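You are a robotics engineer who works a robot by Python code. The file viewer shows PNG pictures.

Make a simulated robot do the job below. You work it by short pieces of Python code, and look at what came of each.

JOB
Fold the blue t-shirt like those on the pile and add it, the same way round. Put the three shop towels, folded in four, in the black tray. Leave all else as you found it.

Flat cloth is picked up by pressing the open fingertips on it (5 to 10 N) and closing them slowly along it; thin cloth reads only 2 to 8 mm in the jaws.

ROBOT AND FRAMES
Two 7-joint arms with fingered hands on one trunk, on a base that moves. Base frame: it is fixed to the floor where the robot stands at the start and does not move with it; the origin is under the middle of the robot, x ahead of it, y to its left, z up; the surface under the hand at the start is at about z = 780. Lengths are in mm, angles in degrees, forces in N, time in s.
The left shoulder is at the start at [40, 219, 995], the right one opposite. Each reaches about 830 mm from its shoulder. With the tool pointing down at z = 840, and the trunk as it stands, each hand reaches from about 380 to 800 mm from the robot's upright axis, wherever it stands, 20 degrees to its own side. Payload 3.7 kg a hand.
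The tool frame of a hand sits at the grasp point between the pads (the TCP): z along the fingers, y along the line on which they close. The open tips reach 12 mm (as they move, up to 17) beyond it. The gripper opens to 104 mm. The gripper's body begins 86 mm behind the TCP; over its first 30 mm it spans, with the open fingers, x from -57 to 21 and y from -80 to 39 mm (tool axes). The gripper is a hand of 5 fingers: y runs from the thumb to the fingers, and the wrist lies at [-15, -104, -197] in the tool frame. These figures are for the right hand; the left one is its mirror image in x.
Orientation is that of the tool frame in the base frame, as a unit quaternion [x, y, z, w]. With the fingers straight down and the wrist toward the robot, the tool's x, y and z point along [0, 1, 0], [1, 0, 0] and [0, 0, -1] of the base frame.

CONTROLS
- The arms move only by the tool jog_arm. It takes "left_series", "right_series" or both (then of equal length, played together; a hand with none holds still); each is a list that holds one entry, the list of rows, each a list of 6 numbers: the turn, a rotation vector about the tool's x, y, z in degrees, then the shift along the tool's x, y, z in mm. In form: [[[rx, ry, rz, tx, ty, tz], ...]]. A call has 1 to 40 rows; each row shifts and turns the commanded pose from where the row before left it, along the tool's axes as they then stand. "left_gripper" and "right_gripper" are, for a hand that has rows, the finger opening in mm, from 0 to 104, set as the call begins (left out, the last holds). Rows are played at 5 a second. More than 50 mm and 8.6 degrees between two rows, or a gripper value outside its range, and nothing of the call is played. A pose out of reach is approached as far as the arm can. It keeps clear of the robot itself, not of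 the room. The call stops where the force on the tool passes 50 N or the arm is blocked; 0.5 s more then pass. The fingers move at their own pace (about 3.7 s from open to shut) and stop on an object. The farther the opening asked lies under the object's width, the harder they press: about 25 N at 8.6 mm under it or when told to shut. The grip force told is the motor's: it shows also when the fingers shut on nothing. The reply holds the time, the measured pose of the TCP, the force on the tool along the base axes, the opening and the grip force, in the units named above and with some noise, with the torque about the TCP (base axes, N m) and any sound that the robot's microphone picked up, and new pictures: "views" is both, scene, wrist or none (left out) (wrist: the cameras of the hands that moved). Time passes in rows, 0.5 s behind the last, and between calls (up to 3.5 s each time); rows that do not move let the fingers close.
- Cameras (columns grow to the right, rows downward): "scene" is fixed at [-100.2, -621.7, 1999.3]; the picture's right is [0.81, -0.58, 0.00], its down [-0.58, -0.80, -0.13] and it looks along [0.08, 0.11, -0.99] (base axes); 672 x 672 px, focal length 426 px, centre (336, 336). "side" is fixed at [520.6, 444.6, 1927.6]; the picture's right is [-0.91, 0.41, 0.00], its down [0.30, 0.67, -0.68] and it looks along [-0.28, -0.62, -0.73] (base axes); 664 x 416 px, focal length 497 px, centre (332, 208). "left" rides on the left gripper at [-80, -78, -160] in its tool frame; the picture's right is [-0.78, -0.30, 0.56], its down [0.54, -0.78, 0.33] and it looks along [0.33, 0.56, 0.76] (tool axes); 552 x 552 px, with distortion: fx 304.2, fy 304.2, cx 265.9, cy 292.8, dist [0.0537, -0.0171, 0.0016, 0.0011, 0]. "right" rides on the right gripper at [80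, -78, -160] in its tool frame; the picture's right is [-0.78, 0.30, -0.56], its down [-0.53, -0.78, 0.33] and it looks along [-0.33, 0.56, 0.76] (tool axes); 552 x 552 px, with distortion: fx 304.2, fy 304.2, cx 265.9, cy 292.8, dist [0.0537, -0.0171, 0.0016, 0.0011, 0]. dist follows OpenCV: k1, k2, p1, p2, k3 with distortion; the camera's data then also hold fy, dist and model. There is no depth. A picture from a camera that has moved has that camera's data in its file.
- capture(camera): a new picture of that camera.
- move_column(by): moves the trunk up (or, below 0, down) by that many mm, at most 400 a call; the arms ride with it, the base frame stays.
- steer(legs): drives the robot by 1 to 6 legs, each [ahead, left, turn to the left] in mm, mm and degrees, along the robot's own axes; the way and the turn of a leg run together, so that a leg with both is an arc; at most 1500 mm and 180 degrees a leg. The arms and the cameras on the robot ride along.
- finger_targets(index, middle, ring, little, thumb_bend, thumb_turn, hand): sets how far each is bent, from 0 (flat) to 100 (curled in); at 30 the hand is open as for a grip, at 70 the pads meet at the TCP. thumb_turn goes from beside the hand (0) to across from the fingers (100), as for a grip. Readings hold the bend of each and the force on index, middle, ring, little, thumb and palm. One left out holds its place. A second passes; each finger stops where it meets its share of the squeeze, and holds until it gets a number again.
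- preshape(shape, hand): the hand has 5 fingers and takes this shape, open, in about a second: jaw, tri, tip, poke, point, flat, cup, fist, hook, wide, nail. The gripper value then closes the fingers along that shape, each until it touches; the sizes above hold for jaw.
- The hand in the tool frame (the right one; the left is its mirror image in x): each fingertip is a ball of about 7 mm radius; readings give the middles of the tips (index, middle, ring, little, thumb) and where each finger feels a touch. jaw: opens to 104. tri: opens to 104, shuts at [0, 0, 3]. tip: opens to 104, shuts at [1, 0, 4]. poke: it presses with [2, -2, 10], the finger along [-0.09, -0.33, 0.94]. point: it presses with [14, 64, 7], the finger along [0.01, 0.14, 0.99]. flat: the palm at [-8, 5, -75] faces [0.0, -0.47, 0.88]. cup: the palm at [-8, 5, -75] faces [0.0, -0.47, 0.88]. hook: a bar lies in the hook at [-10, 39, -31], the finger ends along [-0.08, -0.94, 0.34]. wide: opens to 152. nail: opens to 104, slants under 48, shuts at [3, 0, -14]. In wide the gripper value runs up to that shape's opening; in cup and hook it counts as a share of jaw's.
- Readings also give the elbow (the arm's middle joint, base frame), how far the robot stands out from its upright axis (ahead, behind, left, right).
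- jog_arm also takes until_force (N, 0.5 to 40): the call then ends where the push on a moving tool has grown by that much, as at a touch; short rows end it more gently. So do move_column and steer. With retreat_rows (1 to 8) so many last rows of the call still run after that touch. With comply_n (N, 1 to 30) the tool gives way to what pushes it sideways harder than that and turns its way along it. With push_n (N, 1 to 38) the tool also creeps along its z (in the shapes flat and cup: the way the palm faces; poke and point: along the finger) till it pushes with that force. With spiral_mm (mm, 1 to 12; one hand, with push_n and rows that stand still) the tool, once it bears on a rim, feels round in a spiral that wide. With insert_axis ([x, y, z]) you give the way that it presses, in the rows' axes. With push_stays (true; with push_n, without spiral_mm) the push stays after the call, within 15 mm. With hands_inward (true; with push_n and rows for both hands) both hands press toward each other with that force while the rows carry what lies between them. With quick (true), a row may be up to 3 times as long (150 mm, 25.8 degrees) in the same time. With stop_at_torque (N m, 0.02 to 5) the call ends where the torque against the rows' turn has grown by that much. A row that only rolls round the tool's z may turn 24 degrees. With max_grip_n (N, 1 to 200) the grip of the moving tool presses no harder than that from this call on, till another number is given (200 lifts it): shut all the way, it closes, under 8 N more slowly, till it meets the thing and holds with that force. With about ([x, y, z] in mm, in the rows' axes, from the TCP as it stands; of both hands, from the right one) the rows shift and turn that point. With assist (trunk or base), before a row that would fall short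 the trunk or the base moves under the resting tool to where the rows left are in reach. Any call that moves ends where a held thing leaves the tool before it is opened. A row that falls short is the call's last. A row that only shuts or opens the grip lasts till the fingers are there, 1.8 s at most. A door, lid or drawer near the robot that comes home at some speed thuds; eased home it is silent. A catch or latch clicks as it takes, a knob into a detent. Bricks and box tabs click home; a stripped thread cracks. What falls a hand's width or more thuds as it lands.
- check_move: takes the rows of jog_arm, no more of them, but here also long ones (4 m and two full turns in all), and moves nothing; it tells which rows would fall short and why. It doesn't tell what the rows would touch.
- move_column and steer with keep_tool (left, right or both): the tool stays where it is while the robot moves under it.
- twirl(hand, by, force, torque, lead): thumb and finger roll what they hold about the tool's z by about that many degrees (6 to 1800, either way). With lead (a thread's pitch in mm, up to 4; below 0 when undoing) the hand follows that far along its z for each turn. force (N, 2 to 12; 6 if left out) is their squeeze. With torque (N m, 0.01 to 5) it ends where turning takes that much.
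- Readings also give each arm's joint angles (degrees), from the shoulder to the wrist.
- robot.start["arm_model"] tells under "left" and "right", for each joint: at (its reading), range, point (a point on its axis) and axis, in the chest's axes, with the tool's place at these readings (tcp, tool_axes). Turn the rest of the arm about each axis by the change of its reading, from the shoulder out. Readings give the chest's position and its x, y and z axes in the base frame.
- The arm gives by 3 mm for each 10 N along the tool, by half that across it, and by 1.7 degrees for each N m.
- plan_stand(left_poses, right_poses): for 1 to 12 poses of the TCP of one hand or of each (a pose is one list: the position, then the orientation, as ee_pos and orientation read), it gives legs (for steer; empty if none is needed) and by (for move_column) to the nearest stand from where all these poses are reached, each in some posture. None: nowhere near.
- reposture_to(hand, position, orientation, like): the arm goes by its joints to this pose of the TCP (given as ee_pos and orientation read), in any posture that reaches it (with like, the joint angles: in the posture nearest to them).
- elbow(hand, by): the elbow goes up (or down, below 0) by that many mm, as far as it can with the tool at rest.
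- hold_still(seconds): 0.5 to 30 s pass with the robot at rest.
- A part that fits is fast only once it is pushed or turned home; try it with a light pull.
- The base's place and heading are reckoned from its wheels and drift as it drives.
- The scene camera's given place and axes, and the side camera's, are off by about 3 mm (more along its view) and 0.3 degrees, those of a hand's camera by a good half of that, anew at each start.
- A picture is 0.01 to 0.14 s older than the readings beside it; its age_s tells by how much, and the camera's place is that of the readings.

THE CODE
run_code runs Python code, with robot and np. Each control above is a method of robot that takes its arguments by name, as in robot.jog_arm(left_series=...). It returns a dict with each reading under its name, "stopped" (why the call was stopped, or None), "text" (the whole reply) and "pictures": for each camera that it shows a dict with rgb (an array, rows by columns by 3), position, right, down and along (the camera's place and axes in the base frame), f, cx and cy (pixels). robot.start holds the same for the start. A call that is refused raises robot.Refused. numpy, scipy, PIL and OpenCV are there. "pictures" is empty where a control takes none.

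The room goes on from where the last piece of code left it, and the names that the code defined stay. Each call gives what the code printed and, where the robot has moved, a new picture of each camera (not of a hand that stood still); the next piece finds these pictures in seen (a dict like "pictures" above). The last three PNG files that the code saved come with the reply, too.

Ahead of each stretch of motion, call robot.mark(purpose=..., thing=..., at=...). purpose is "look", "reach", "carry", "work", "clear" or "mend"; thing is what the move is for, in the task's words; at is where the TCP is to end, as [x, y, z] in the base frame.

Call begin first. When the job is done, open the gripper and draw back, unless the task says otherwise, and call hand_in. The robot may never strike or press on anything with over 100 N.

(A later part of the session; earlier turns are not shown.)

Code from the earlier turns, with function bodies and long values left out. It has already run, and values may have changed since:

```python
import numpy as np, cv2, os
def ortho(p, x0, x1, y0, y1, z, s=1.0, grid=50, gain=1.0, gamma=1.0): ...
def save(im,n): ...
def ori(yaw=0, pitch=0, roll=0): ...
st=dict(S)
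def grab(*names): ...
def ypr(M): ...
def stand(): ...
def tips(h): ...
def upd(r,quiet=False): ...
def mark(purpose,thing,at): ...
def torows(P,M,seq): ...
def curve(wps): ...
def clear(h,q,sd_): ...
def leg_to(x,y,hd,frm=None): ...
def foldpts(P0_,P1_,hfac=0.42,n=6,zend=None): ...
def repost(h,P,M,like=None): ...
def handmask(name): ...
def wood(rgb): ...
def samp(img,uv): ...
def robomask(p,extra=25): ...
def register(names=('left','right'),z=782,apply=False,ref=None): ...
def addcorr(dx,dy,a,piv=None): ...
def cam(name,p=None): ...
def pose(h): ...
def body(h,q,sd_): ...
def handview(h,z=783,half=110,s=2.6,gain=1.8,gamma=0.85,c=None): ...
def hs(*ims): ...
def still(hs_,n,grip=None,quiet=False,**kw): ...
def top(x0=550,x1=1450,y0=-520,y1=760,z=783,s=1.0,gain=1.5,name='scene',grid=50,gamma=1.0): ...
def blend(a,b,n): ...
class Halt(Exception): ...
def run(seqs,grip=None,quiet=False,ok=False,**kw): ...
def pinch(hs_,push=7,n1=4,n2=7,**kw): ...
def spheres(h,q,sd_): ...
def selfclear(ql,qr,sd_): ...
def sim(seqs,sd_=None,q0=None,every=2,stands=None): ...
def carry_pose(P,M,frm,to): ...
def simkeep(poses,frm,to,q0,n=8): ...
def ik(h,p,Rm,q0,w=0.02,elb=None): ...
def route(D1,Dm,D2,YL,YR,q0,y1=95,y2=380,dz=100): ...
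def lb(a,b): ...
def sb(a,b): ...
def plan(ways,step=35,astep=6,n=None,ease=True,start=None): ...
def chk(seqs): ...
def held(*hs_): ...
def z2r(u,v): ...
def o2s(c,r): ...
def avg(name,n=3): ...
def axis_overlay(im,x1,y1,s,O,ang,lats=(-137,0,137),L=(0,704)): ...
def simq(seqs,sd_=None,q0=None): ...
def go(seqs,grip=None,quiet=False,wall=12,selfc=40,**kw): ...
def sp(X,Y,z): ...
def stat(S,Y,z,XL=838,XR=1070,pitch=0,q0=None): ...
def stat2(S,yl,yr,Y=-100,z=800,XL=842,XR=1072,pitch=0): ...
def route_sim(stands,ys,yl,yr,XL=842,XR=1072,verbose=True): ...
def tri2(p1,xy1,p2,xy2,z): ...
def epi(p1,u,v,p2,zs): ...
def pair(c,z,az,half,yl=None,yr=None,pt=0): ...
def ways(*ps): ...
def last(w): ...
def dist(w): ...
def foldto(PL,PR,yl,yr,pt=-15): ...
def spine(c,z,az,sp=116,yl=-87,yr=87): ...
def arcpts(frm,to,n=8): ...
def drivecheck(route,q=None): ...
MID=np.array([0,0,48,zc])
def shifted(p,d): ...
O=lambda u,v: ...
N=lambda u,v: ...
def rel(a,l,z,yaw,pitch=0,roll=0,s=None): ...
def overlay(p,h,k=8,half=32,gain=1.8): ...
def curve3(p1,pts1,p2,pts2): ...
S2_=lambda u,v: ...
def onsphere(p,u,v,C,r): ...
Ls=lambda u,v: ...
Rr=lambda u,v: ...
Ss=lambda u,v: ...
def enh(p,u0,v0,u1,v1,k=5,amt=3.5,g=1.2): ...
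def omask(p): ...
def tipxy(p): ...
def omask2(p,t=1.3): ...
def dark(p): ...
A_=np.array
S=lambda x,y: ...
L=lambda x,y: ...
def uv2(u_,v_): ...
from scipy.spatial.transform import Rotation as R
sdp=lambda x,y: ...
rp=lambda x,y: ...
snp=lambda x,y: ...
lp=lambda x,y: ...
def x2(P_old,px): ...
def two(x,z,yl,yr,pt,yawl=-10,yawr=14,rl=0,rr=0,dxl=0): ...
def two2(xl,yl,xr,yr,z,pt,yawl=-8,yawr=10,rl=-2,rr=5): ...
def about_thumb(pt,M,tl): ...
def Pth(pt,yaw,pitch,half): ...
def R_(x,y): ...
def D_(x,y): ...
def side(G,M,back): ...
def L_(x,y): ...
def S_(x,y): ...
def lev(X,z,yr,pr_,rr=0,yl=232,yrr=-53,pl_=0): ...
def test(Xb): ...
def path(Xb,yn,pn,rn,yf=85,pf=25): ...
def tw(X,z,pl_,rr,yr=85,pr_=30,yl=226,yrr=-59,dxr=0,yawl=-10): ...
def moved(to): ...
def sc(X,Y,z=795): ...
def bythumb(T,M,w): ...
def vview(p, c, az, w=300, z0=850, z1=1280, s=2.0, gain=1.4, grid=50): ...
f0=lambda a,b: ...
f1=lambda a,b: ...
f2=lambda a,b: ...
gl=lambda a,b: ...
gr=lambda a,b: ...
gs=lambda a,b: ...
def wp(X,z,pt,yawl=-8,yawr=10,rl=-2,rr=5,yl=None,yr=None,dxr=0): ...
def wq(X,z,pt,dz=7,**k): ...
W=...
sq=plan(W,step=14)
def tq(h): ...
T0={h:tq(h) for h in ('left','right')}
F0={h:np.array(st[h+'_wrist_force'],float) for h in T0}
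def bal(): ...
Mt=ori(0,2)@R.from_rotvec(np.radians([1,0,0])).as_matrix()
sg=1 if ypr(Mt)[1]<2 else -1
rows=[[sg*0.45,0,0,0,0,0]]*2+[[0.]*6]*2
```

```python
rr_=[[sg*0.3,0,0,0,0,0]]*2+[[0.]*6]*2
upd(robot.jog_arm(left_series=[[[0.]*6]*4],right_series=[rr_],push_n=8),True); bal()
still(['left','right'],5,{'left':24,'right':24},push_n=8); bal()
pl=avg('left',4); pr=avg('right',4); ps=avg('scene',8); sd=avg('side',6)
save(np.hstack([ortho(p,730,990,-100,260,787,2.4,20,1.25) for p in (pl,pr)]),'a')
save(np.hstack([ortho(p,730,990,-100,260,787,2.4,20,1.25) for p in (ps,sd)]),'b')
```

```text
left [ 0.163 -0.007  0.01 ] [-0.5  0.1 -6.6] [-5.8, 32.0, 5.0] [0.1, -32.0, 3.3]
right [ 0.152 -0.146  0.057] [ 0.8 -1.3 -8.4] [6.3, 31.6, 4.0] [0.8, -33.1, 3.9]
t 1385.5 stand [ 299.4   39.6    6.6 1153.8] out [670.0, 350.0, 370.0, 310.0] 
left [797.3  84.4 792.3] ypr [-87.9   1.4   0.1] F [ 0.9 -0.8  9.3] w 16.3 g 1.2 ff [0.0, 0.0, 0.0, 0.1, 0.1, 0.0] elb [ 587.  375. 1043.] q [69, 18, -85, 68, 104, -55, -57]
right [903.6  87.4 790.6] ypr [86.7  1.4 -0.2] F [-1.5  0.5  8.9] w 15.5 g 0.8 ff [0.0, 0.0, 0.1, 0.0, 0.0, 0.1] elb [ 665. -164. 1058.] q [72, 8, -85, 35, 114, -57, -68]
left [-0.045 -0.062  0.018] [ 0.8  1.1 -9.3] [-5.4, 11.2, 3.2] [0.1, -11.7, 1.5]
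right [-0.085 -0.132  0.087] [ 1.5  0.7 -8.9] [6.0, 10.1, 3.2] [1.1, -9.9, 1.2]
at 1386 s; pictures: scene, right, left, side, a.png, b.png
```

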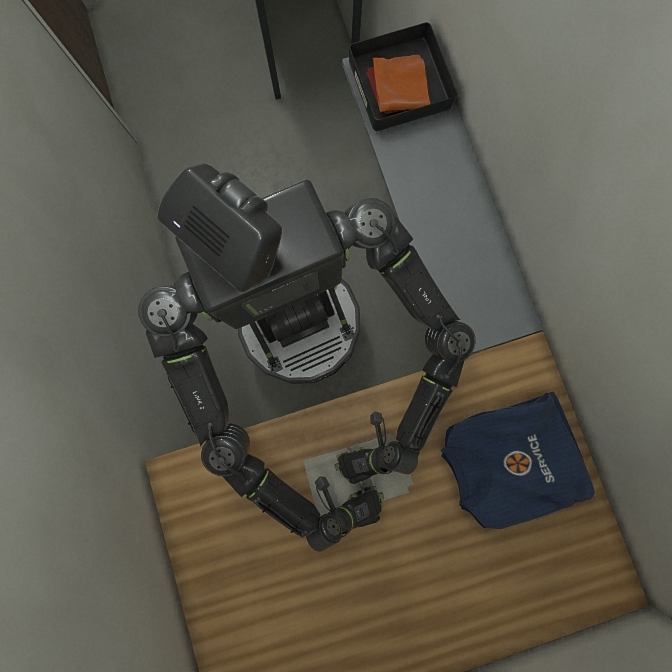

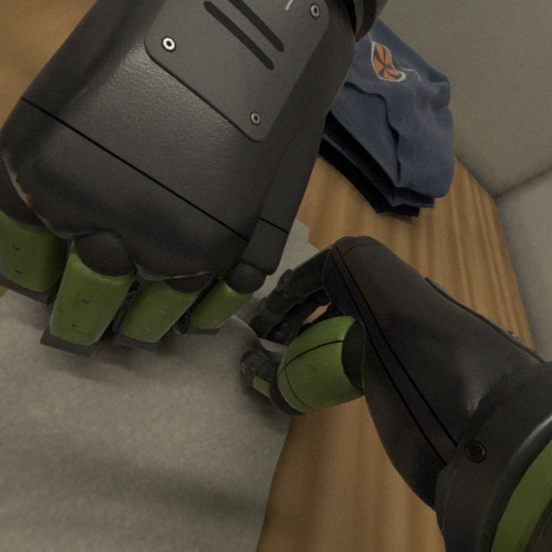

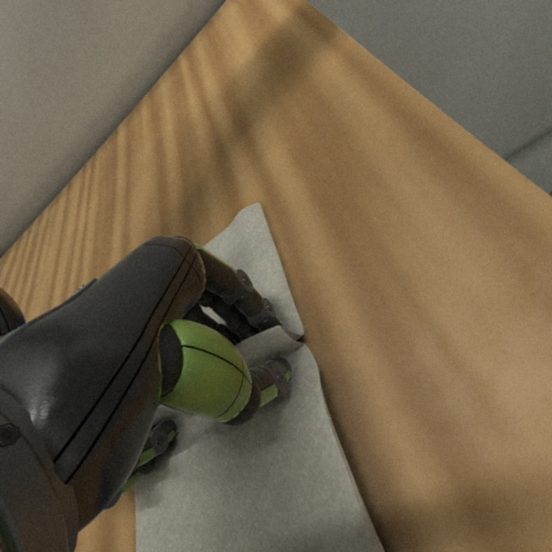

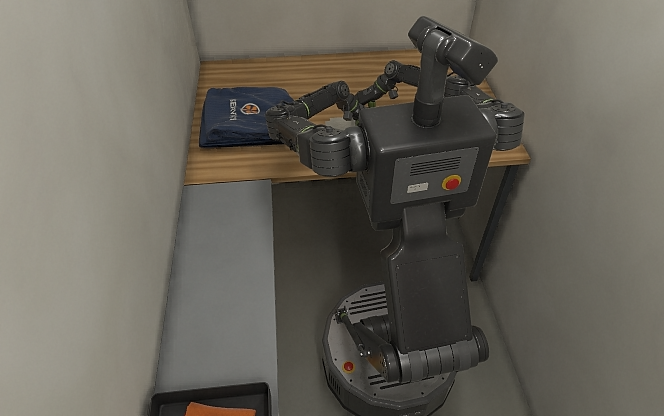

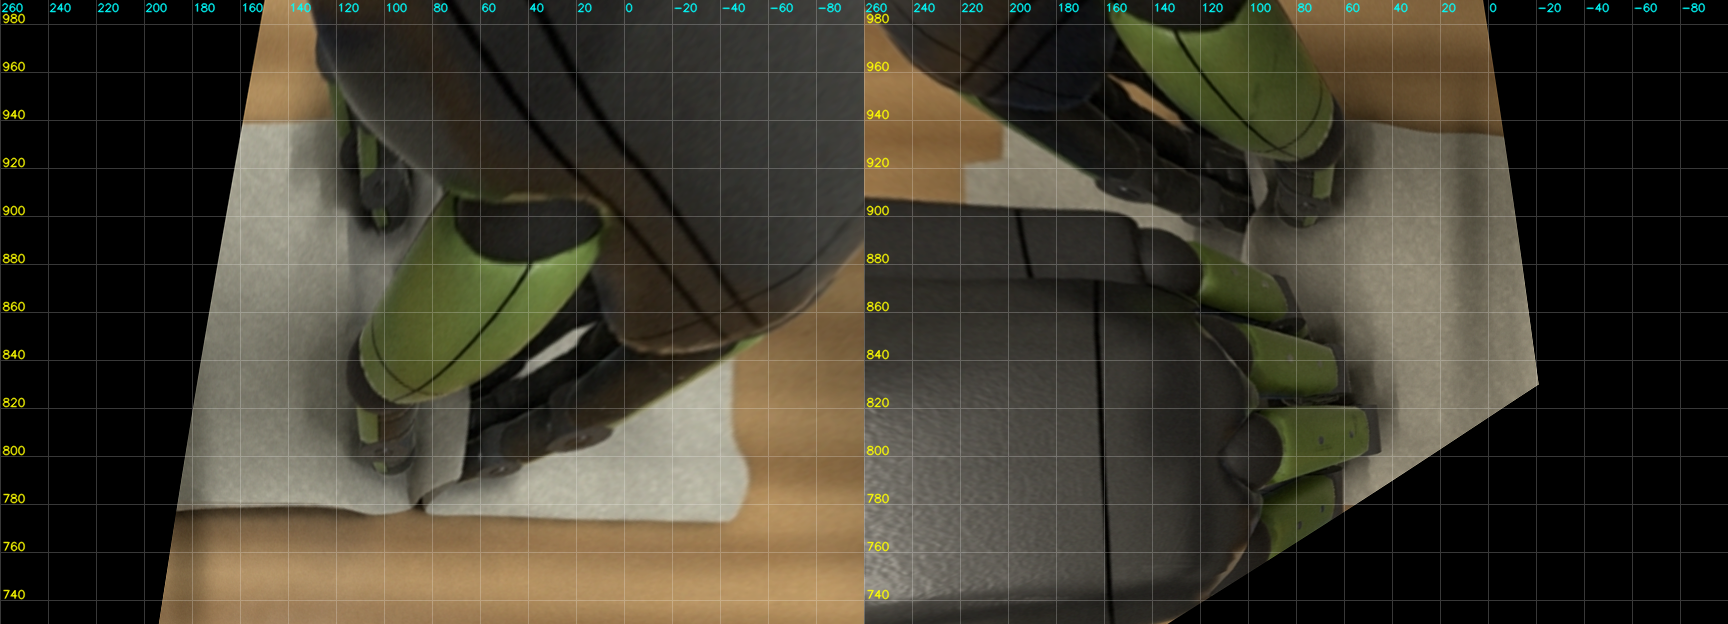

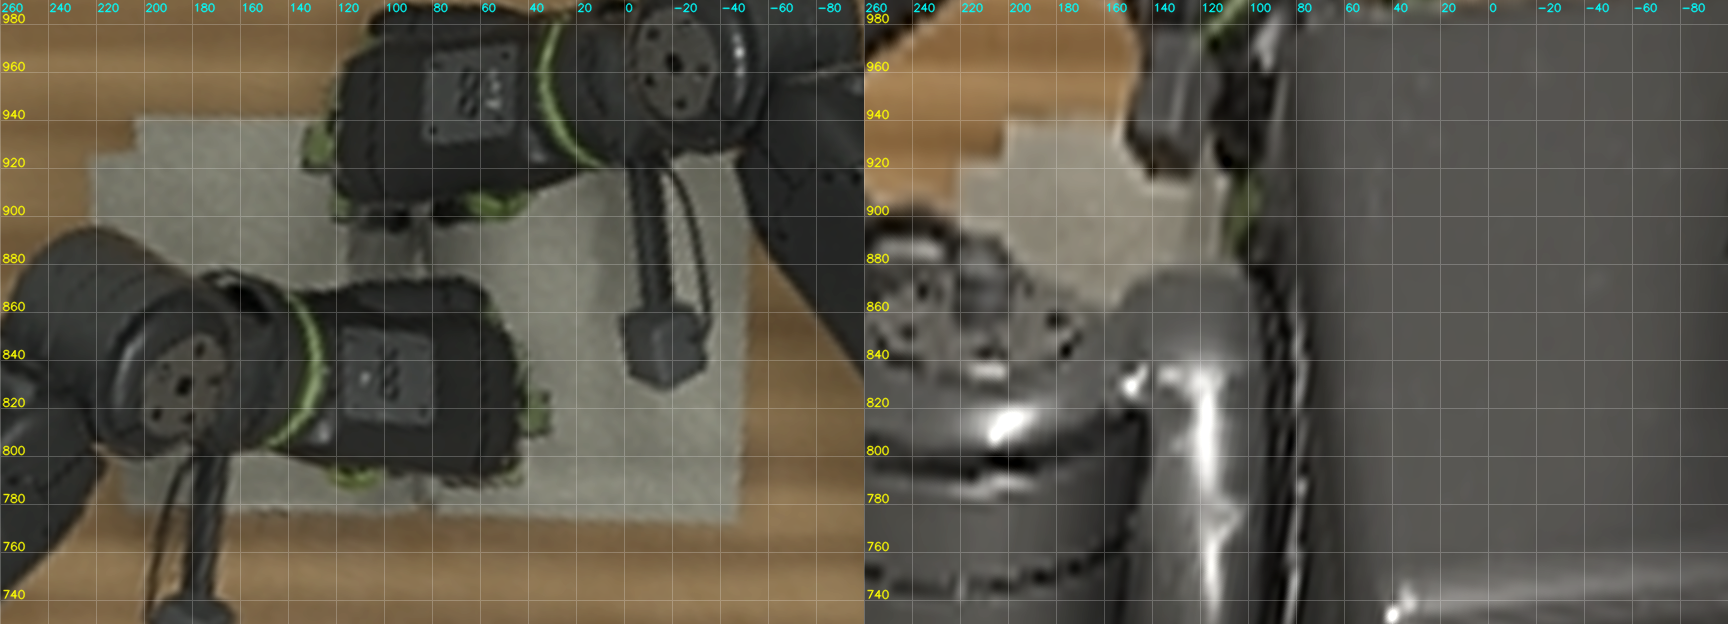

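```python
still(['left','right'],6,{'left':0,'right':0},push_n=7)
print(st['left_fingertips'],st['right_fingertips'])
pl=avg('left',4); pr=avg('right',4); ps=avg('scene',8)
save(np.hstack([enh(pl,150,180,450,480,3),enh(pr,100,180,400,480,3)]),'a')
save(ortho(ps,730,990,-100,260,787,2.4,20,1.25),'b')
```

```text
t 1387.5 stand [ 299.5   39.6    6.6 1153.7] out [680.0, 350.0, 370.0, 320.0] 
left [797.6  84.5 792.6] ypr [-87.9   1.3  -0. ] F [ 1.5 -1.4  6.6] w 7.8 g 25.0 ff [0.0, 0.1, 0.0, 0.0, 0.1, 0.1] elb [ 587.  375. 1044.] q [69, 18, -85, 68, 104, -55, -57]
right [903.8  86.4 791.5] ypr [86.6  1.4 -0.2] F [0.3 0.5 8.4] w 4.8 g 25.5 ff [0.0, 0.0, 0.0, 0.0, 0.0, 0.0] elb [ 666. -167. 1058.] q [72, 9, -85, 36, 114, -56, -67]
[[-5.0, 9.6, 3.3], [10.1, 9.9, 2.7], [28.4, 6.8, 1.0], [43.4, 8.3, -11.8], [-1.1, -4.4, 0.1]] [[9.0, 7.9, 3.8], [-9.6, 8.5, 3.5], [-28.2, 4.6, 1.1], [-42.7, 6.3, -12.5], [3.5, -6.1, 1.2]]
at 1389 s; pictures: scene, right, left, side, a.png, b.png
```

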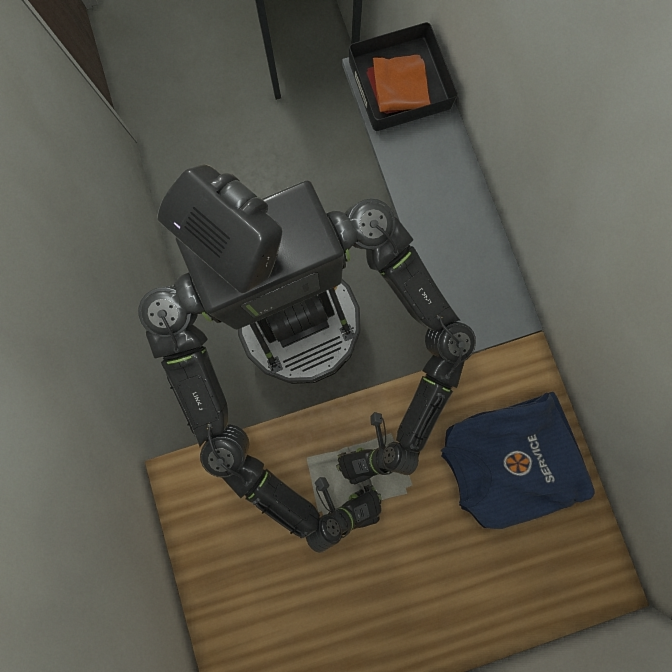

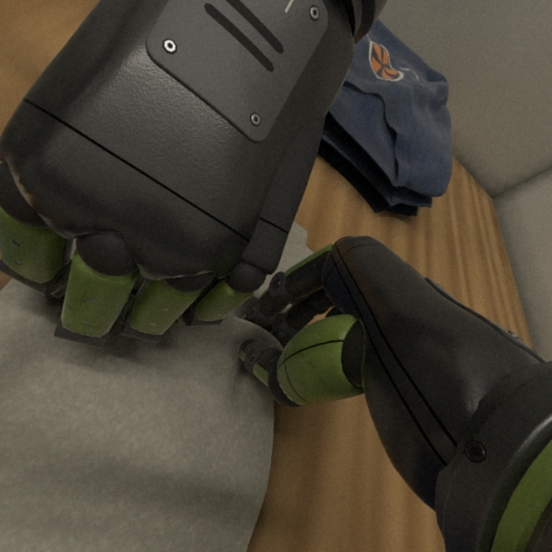

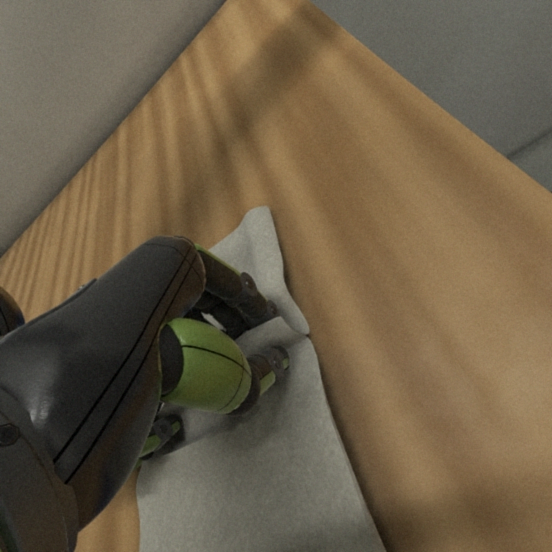

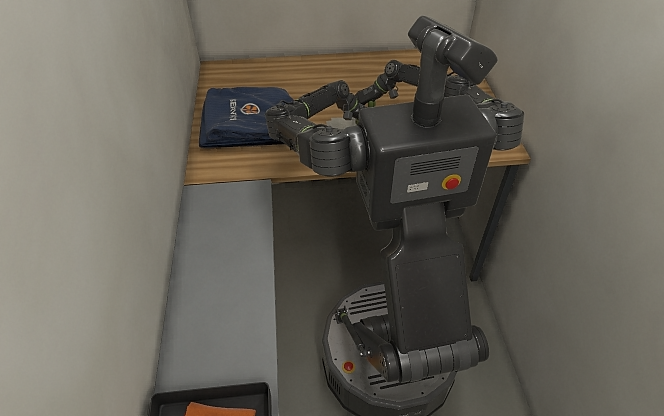

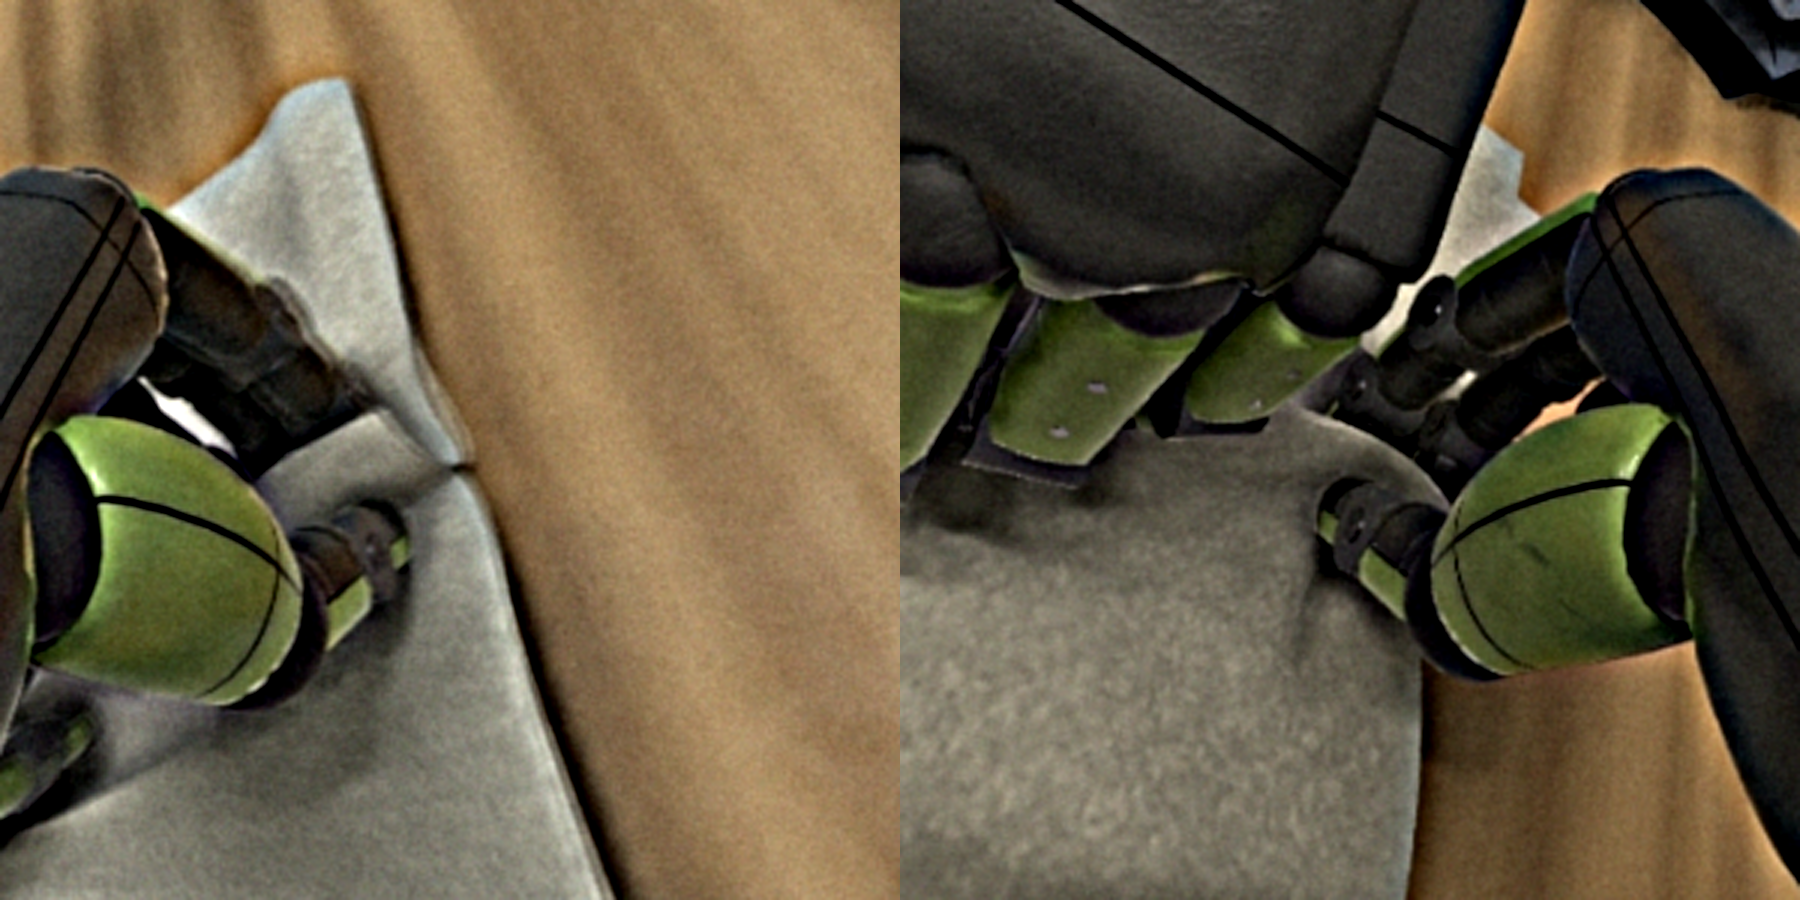

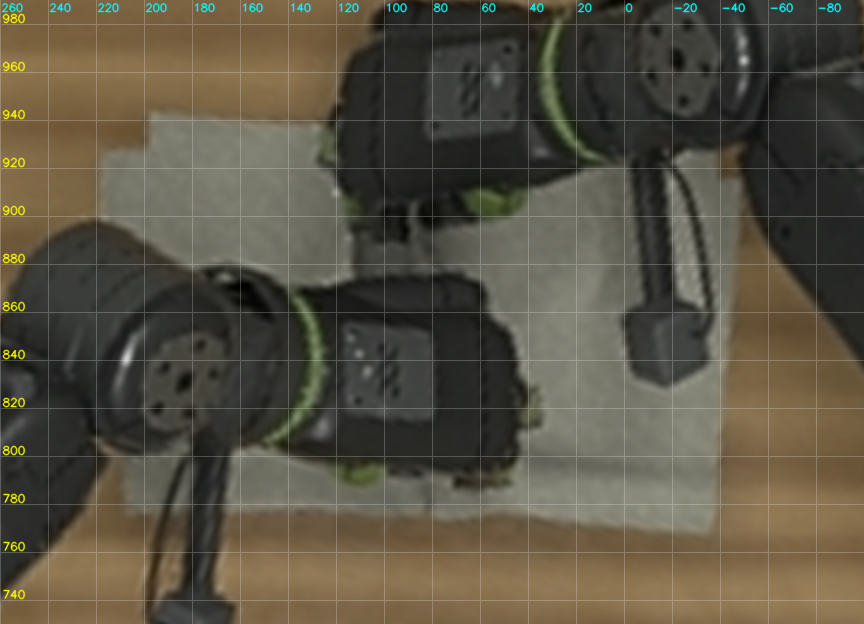

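```python
SP=106.5
def sp2(c,z,az=1,pt=1,sp=None):
    w=spine(c,z,az,SP if sp is None else sp,yl=-88.5,yr=86)
    return {h:(w[h][0],ori(az+(-88.5 if h=='left' else 86),pt)) for h in w}
sq=plan(ways(sp2((850.5,85.5),830),sp2((846,85),900),sp2((825,81),975,0.5,0.5),sp2((797,75),1030,0,0)),step=17,astep=4)
mark('work','white shop towel',[744,75,1030])
go(sq,selfc=12)
print(st['left_fingertips'],st['right_fingertips'])
for _ in range(4): grab('side')
pl=avg('left',3); pr=avg('right',3); ps=avg('scene',4); sd=avg('side',4)
save(np.hstack([enh(pl,150,250,450,550,3),enh(pr,0,220,300,520,3)]),'a')
```

```text
sim left 18 rows (73, 'palm-table', 0) ikerr 0.0 q [92, 25, -79, 90, 110, -69, -31] elb [ 594.  413. 1167.]
sim right 18 rows (72, 'palm-table', 0) ikerr 0.0 q [96, 24, -86, 71, 113, -67, -35] elb [ 670. -250. 1186.]
   self (18, 'Lpalm-Rpalm', 0)
t 1393.4 stand [ 299.4   39.6    6.6 1154.3] out [620.0, 350.0, 410.0, 400.0] 
left [ 743.2   75.2 1025.2] ypr [-88.3  -0.2  -0.3] F [ 0.8 -0.5 -0.1] w 5.2 g 25.2 ff [0.0, 0.1, 0.1, 0.1, 0.1, 0.1] elb [ 591.  413. 1163.] q [91, 25, -78, 91, 109, -70, -30]
right [ 850.    76.8 1024.7] ypr [86.4 -0.5  0.1] F [-1.4 -0.1 -0.9] w 0.4 g 25.5 ff [0.1, 0.0, 0.0, 0.0, 0.1, 0.0] elb [ 670. -249. 1181.] q [95, 24, -84, 71, 112, -68, -35]
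[[-1.9, 10.0, 3.3], [11.8, 8.4, 2.6], [28.0, 5.2, 0.7], [43.2, 5.9, -11.6], [1.4, -4.8, 1.2]] [[14.3, 8.3, 3.8], [-9.8, 5.5, 3.8], [-27.5, 2.7, 0.7], [-43.3, 3.7, -11.2], [5.1, -1.8, 1.0]]
at 1394 s; pictures: scene, right, left, side, a.png
```

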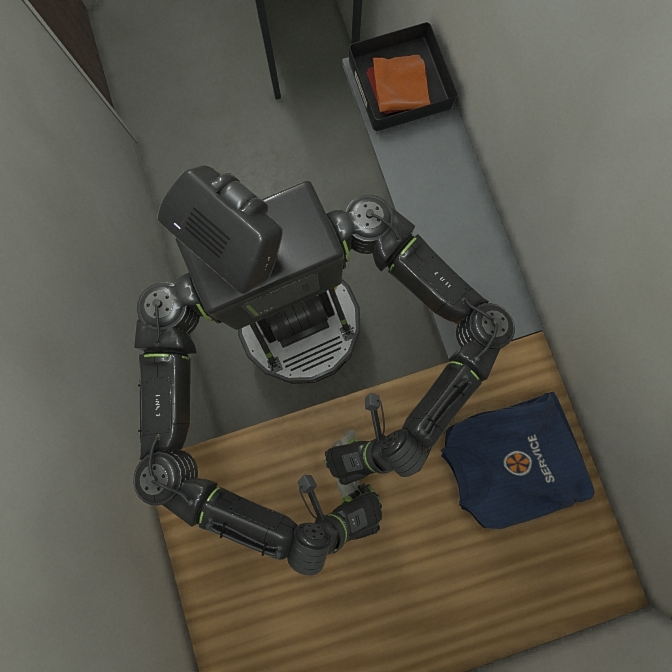

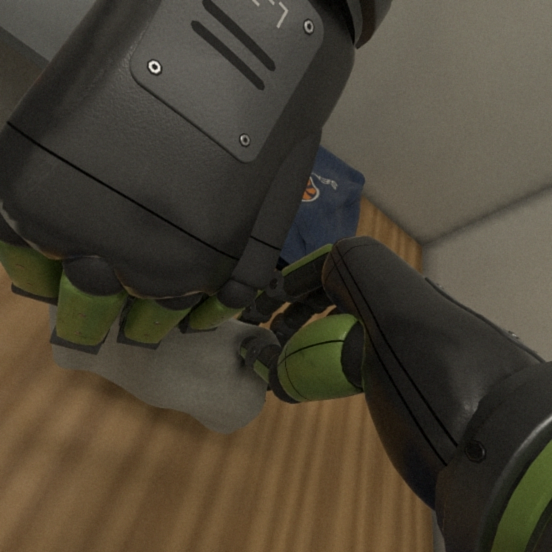

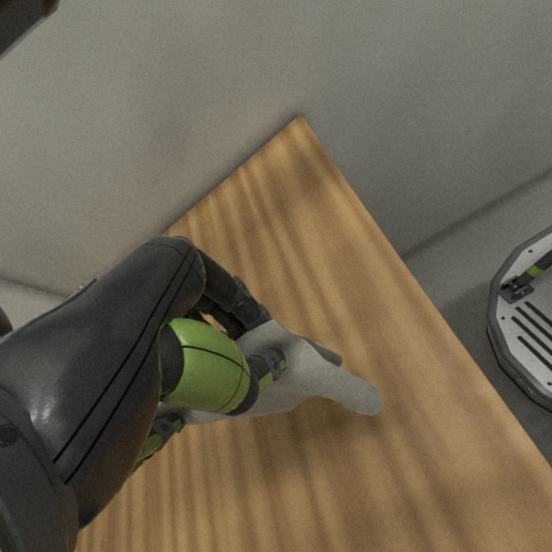

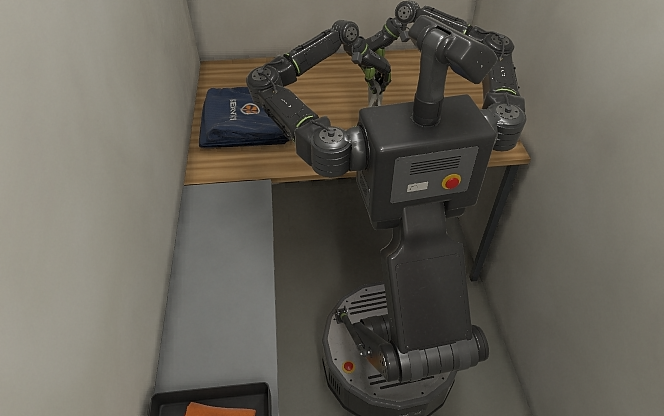

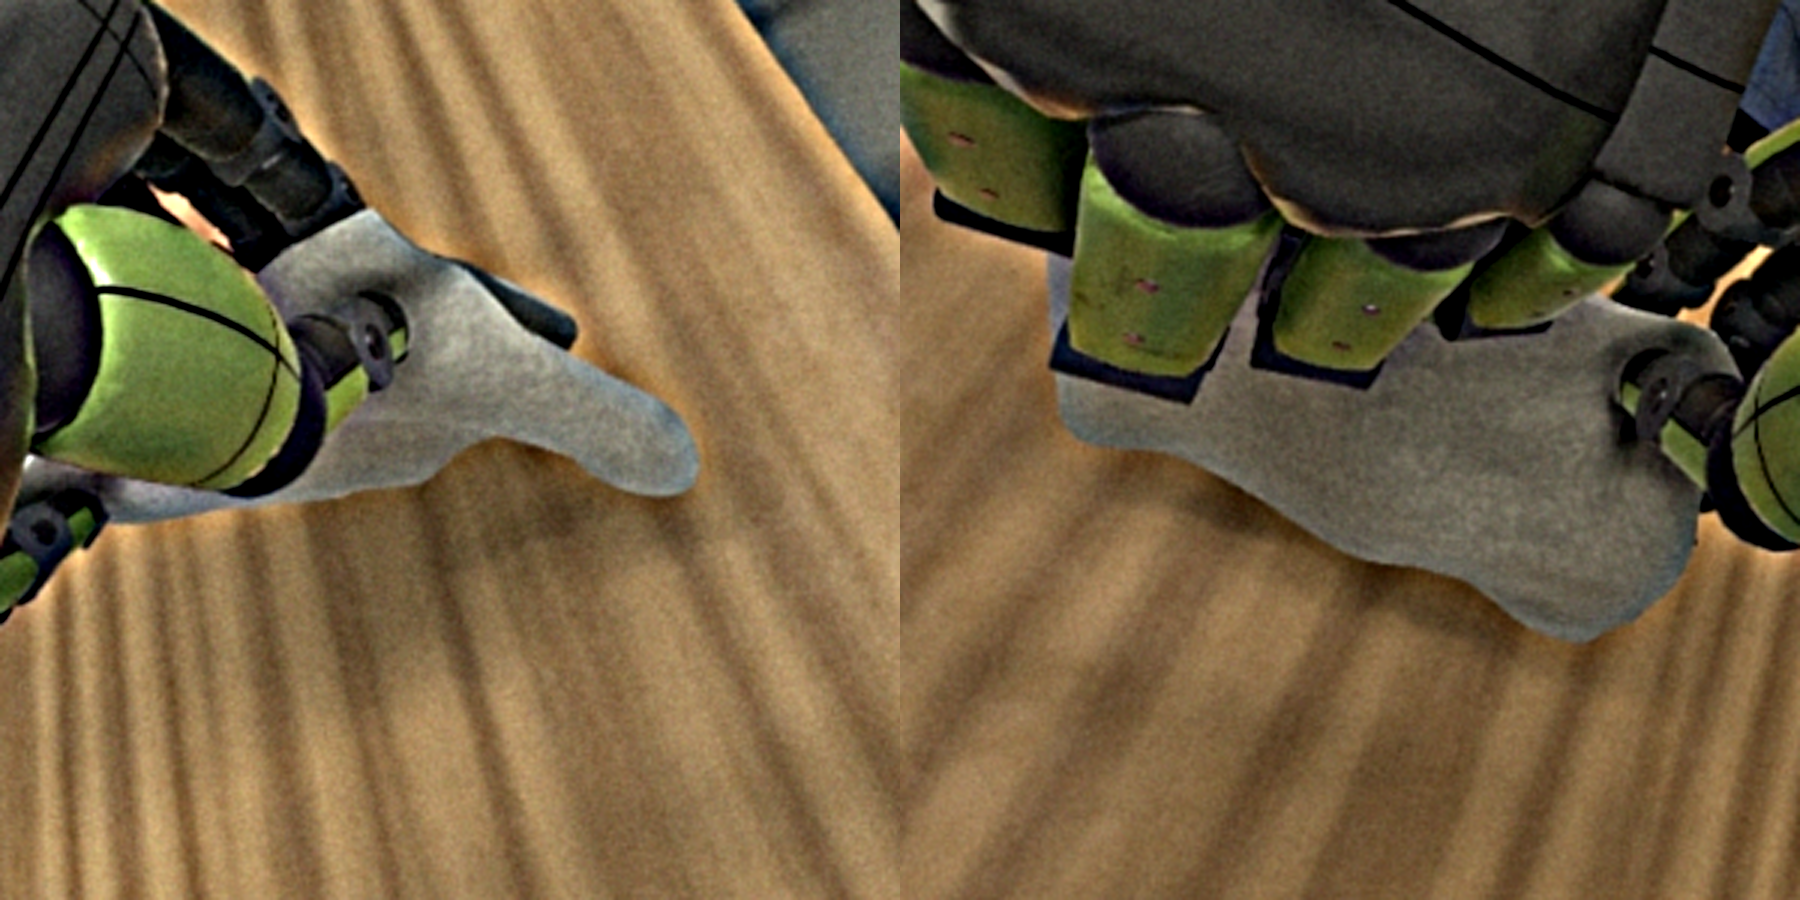

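```python
to=(-288,38,99)
drivecheck([MID,to]); print([leg_to(*MID[:3]),leg_to(*to,frm=MID)])
mv=moved(to); print({h:mv[h][0].round() for h in mv})
```

```text
drive ((54, 'lf-Lwall', 'right'), [-215.0, 53.0, 86.0])
[[-290.5679163931856, 104.34351596577083, 41.42], [-46.89412067915017, 296.62871638777307, 51.0]]
{'left': array([-342.,  480., 1025.]), 'right': array([-348.,  586., 1025.])}
at 1394 s; pictures: none, as the robot has not moved
```

```python
mark('carry','white shop towel',mv['left'][0])
upd(robot.steer(legs=[leg_to(*MID[:3]),leg_to(*to,frm=MID)]))
print(st['left_fingertips'],st['right_fingertips'])
for _ in range(3): grab('side')
pl=avg('left',3); pr=avg('right',3); ps=avg('scene',4)
save(np.hstack([pl['rgb'],pr['rgb']]),'a')
save(np.hstack([ortho(p,-500,-50,380,760,838,1.2,50,1.6) for p in (ps,pl,pr)]),'b')
```

```text
t 1399.3 stand [-313.5   35.5  100.3 1154.2] out [620.0, 350.0, 400.0, 400.0] 
left [-372.1  482.5 1024.7] ypr [ 4.9 -0.6 -0.2] F [-0.2  0.3  0.2] w 5.2 g 24.8 ff [0.0, 0.0, 0.0, 0.0, 0.0, 0.0] elb [-701.  305. 1164.] q [91, 25, -78, 91, 109, -70, -31]
right [-382.8  583.5 1024.2] ypr [-180.    -0.5    0.2] F [ 0.2 -0.8 -0.7] w 0.0 g 25.3 ff [0.0, 0.1, 0.0, 0.1, 0.0, 0.1] elb [ -46.  424. 1181.] q [95, 24, -84, 71, 112, -68, -35]
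[[-2.4, 9.9, 3.1], [11.8, 8.4, 2.6], [28.0, 5.2, 0.7], [43.2, 5.9, -11.6], [1.4, -4.8, 1.2]] [[5.6, 12.6, 6.5], [-11.7, -0.5, 1.2], [-28.3, 0.0, 0.1], [-43.4, 1.8, -11.9], [6.9, -0.3, -0.4]]
at 1400 s; pictures: scene, right, left, side, a.png, b.png
```

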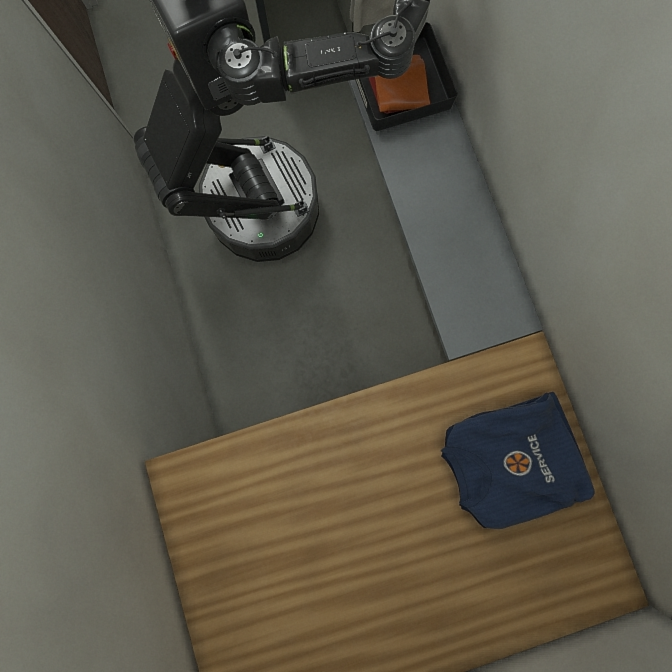

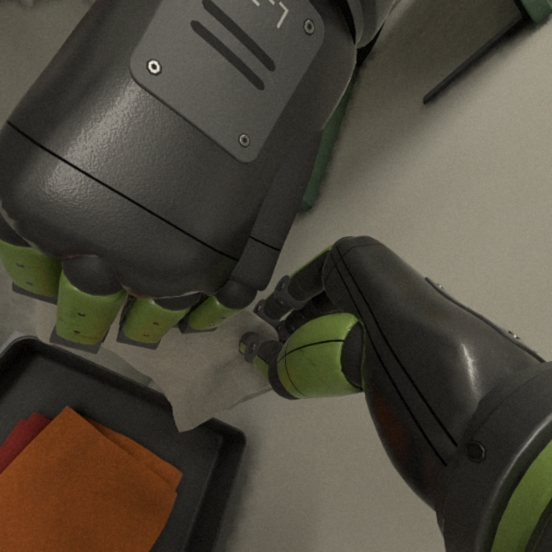

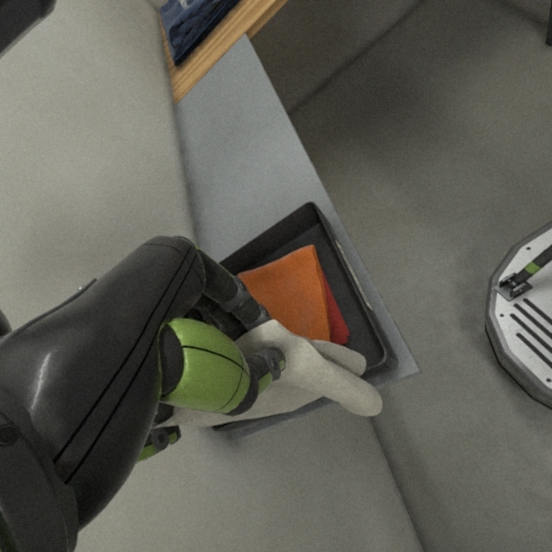

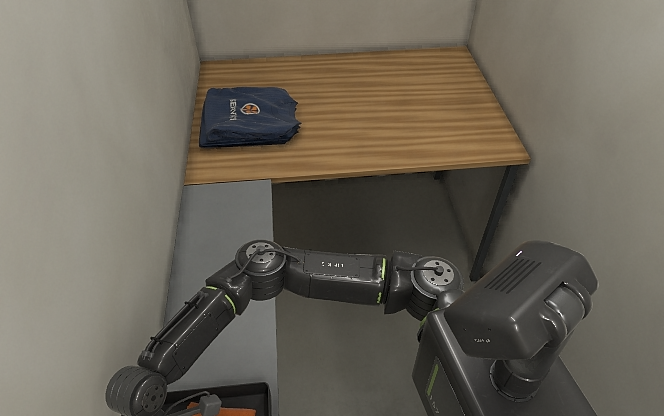

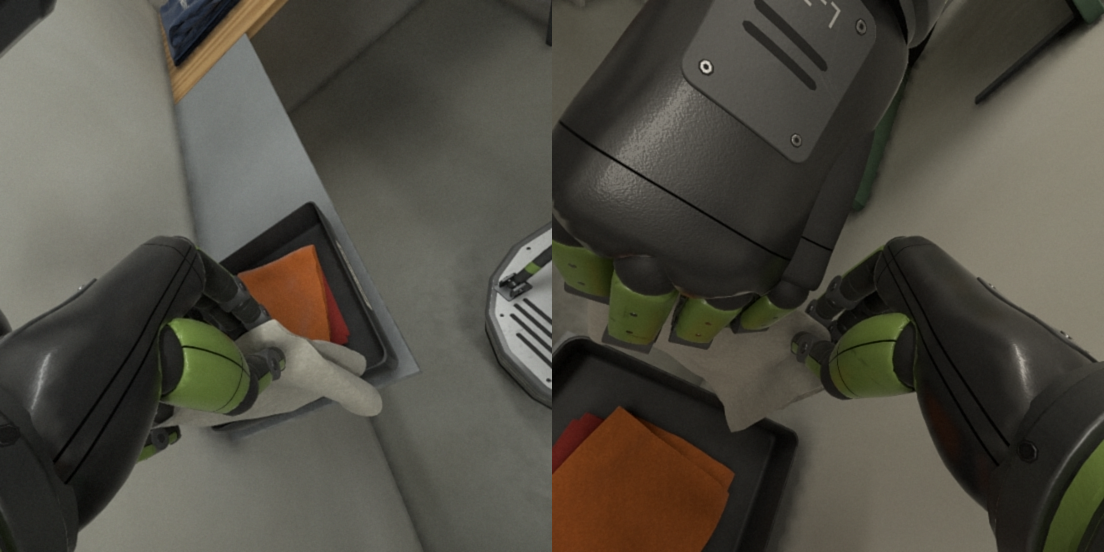

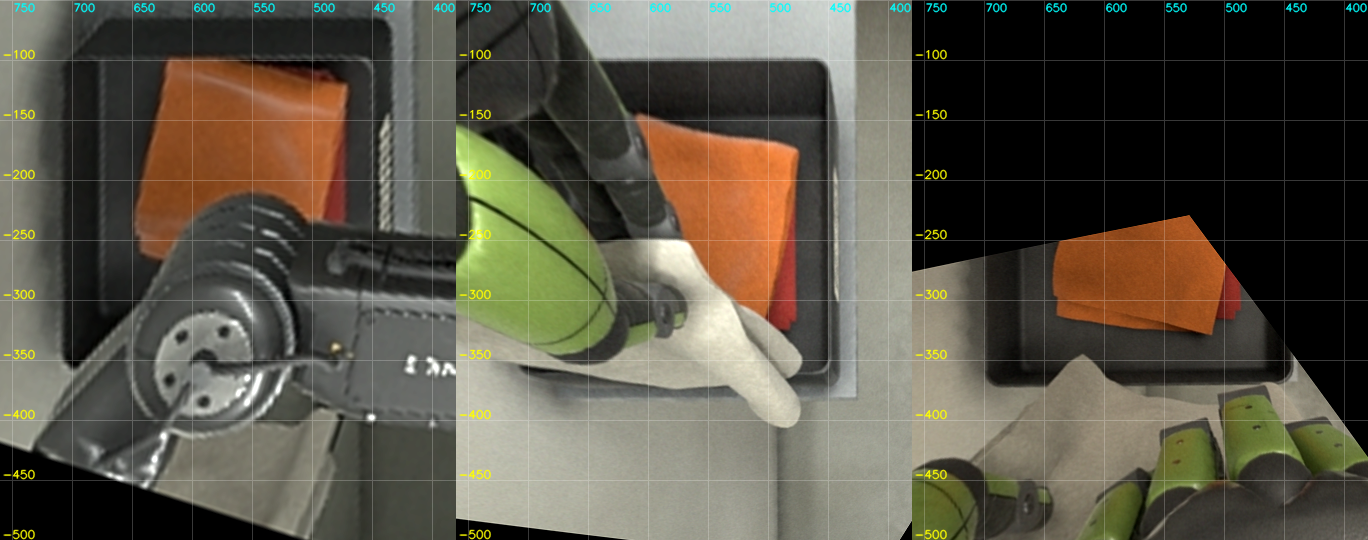

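```python
YC=559; SP=106.5
W=ways(*[sp2((X,y),z,az,0) for X,y,z,az in [(-424,548,1000,93),(-424,YC,935,90),(-372,YC,912,90),(-305,YC,900,90),(-268,YC,890,90)]])
sq=plan(W,step=17,astep=4)
print(len(sq['left']))
mark('carry','white shop towel',[-190,506,832])
go(sq,selfc=12)
print(st['left_fingertips'],st['right_fingertips'])
pl=avg('left',3); pr=avg('right',3)
save(np.hstack([enh(pl,130,272,450,552,3),enh(pr,30,200,350,480,3)]),'a')
```

```text
21
sim left 21 rows (144, 'wr-Lwall', 8) ikerr 0.0 q [80, 6, -87, 74, 101, -58, -38] elb [-607.  340. 1098.]
sim right 21 rows (42, 'wr-Lwall', 8) ikerr 0.0 q [80, 39, -86, 73, 111, -59, -51] elb [  27.  398. 1112.]
   self (13, 'Lpalm-Rpalm', 0)
t 1405.4 stand [-313.5   35.5  100.3 1154.4] out [630.0, 350.0, 300.0, 470.0] 
left [-268.9  505.2  890.8] ypr [1.3 0.2 0. ] F [0.3 1.3 0. ] w 0.7 g 25.1 ff [0.0, 0.0, 0.0, 0.0, 0.1, 0.0] elb [-609.  336. 1090.] q [78, 7, -84, 76, 99, -60, -37]
right [-268.2  611.5  890.9] ypr [ 1.761e+02  4.000e-01 -1.000e-01] F [ 0.2 -1.5 -0.6] w 0.0 g 24.9 ff [0.0, 0.0, 0.0, 0.1, 0.0, 0.0] elb [  31.  398. 1113.] q [80, 39, -86, 74, 111, -59, -49]
[[-2.9, 10.1, 5.2], [10.7, 7.5, 3.7], [28.1, 2.5, 1.5], [42.7, 4.1, -12.3], [2.9, -4.6, 0.6]] [[7.5, 13.0, 5.1], [-11.7, -0.5, 1.2], [-28.3, 0.0, 0.1], [-43.4, 1.8, -11.9], [6.1, -0.5, 0.7]]
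at 1405 s; pictures: scene, right, left, side, a.png
```

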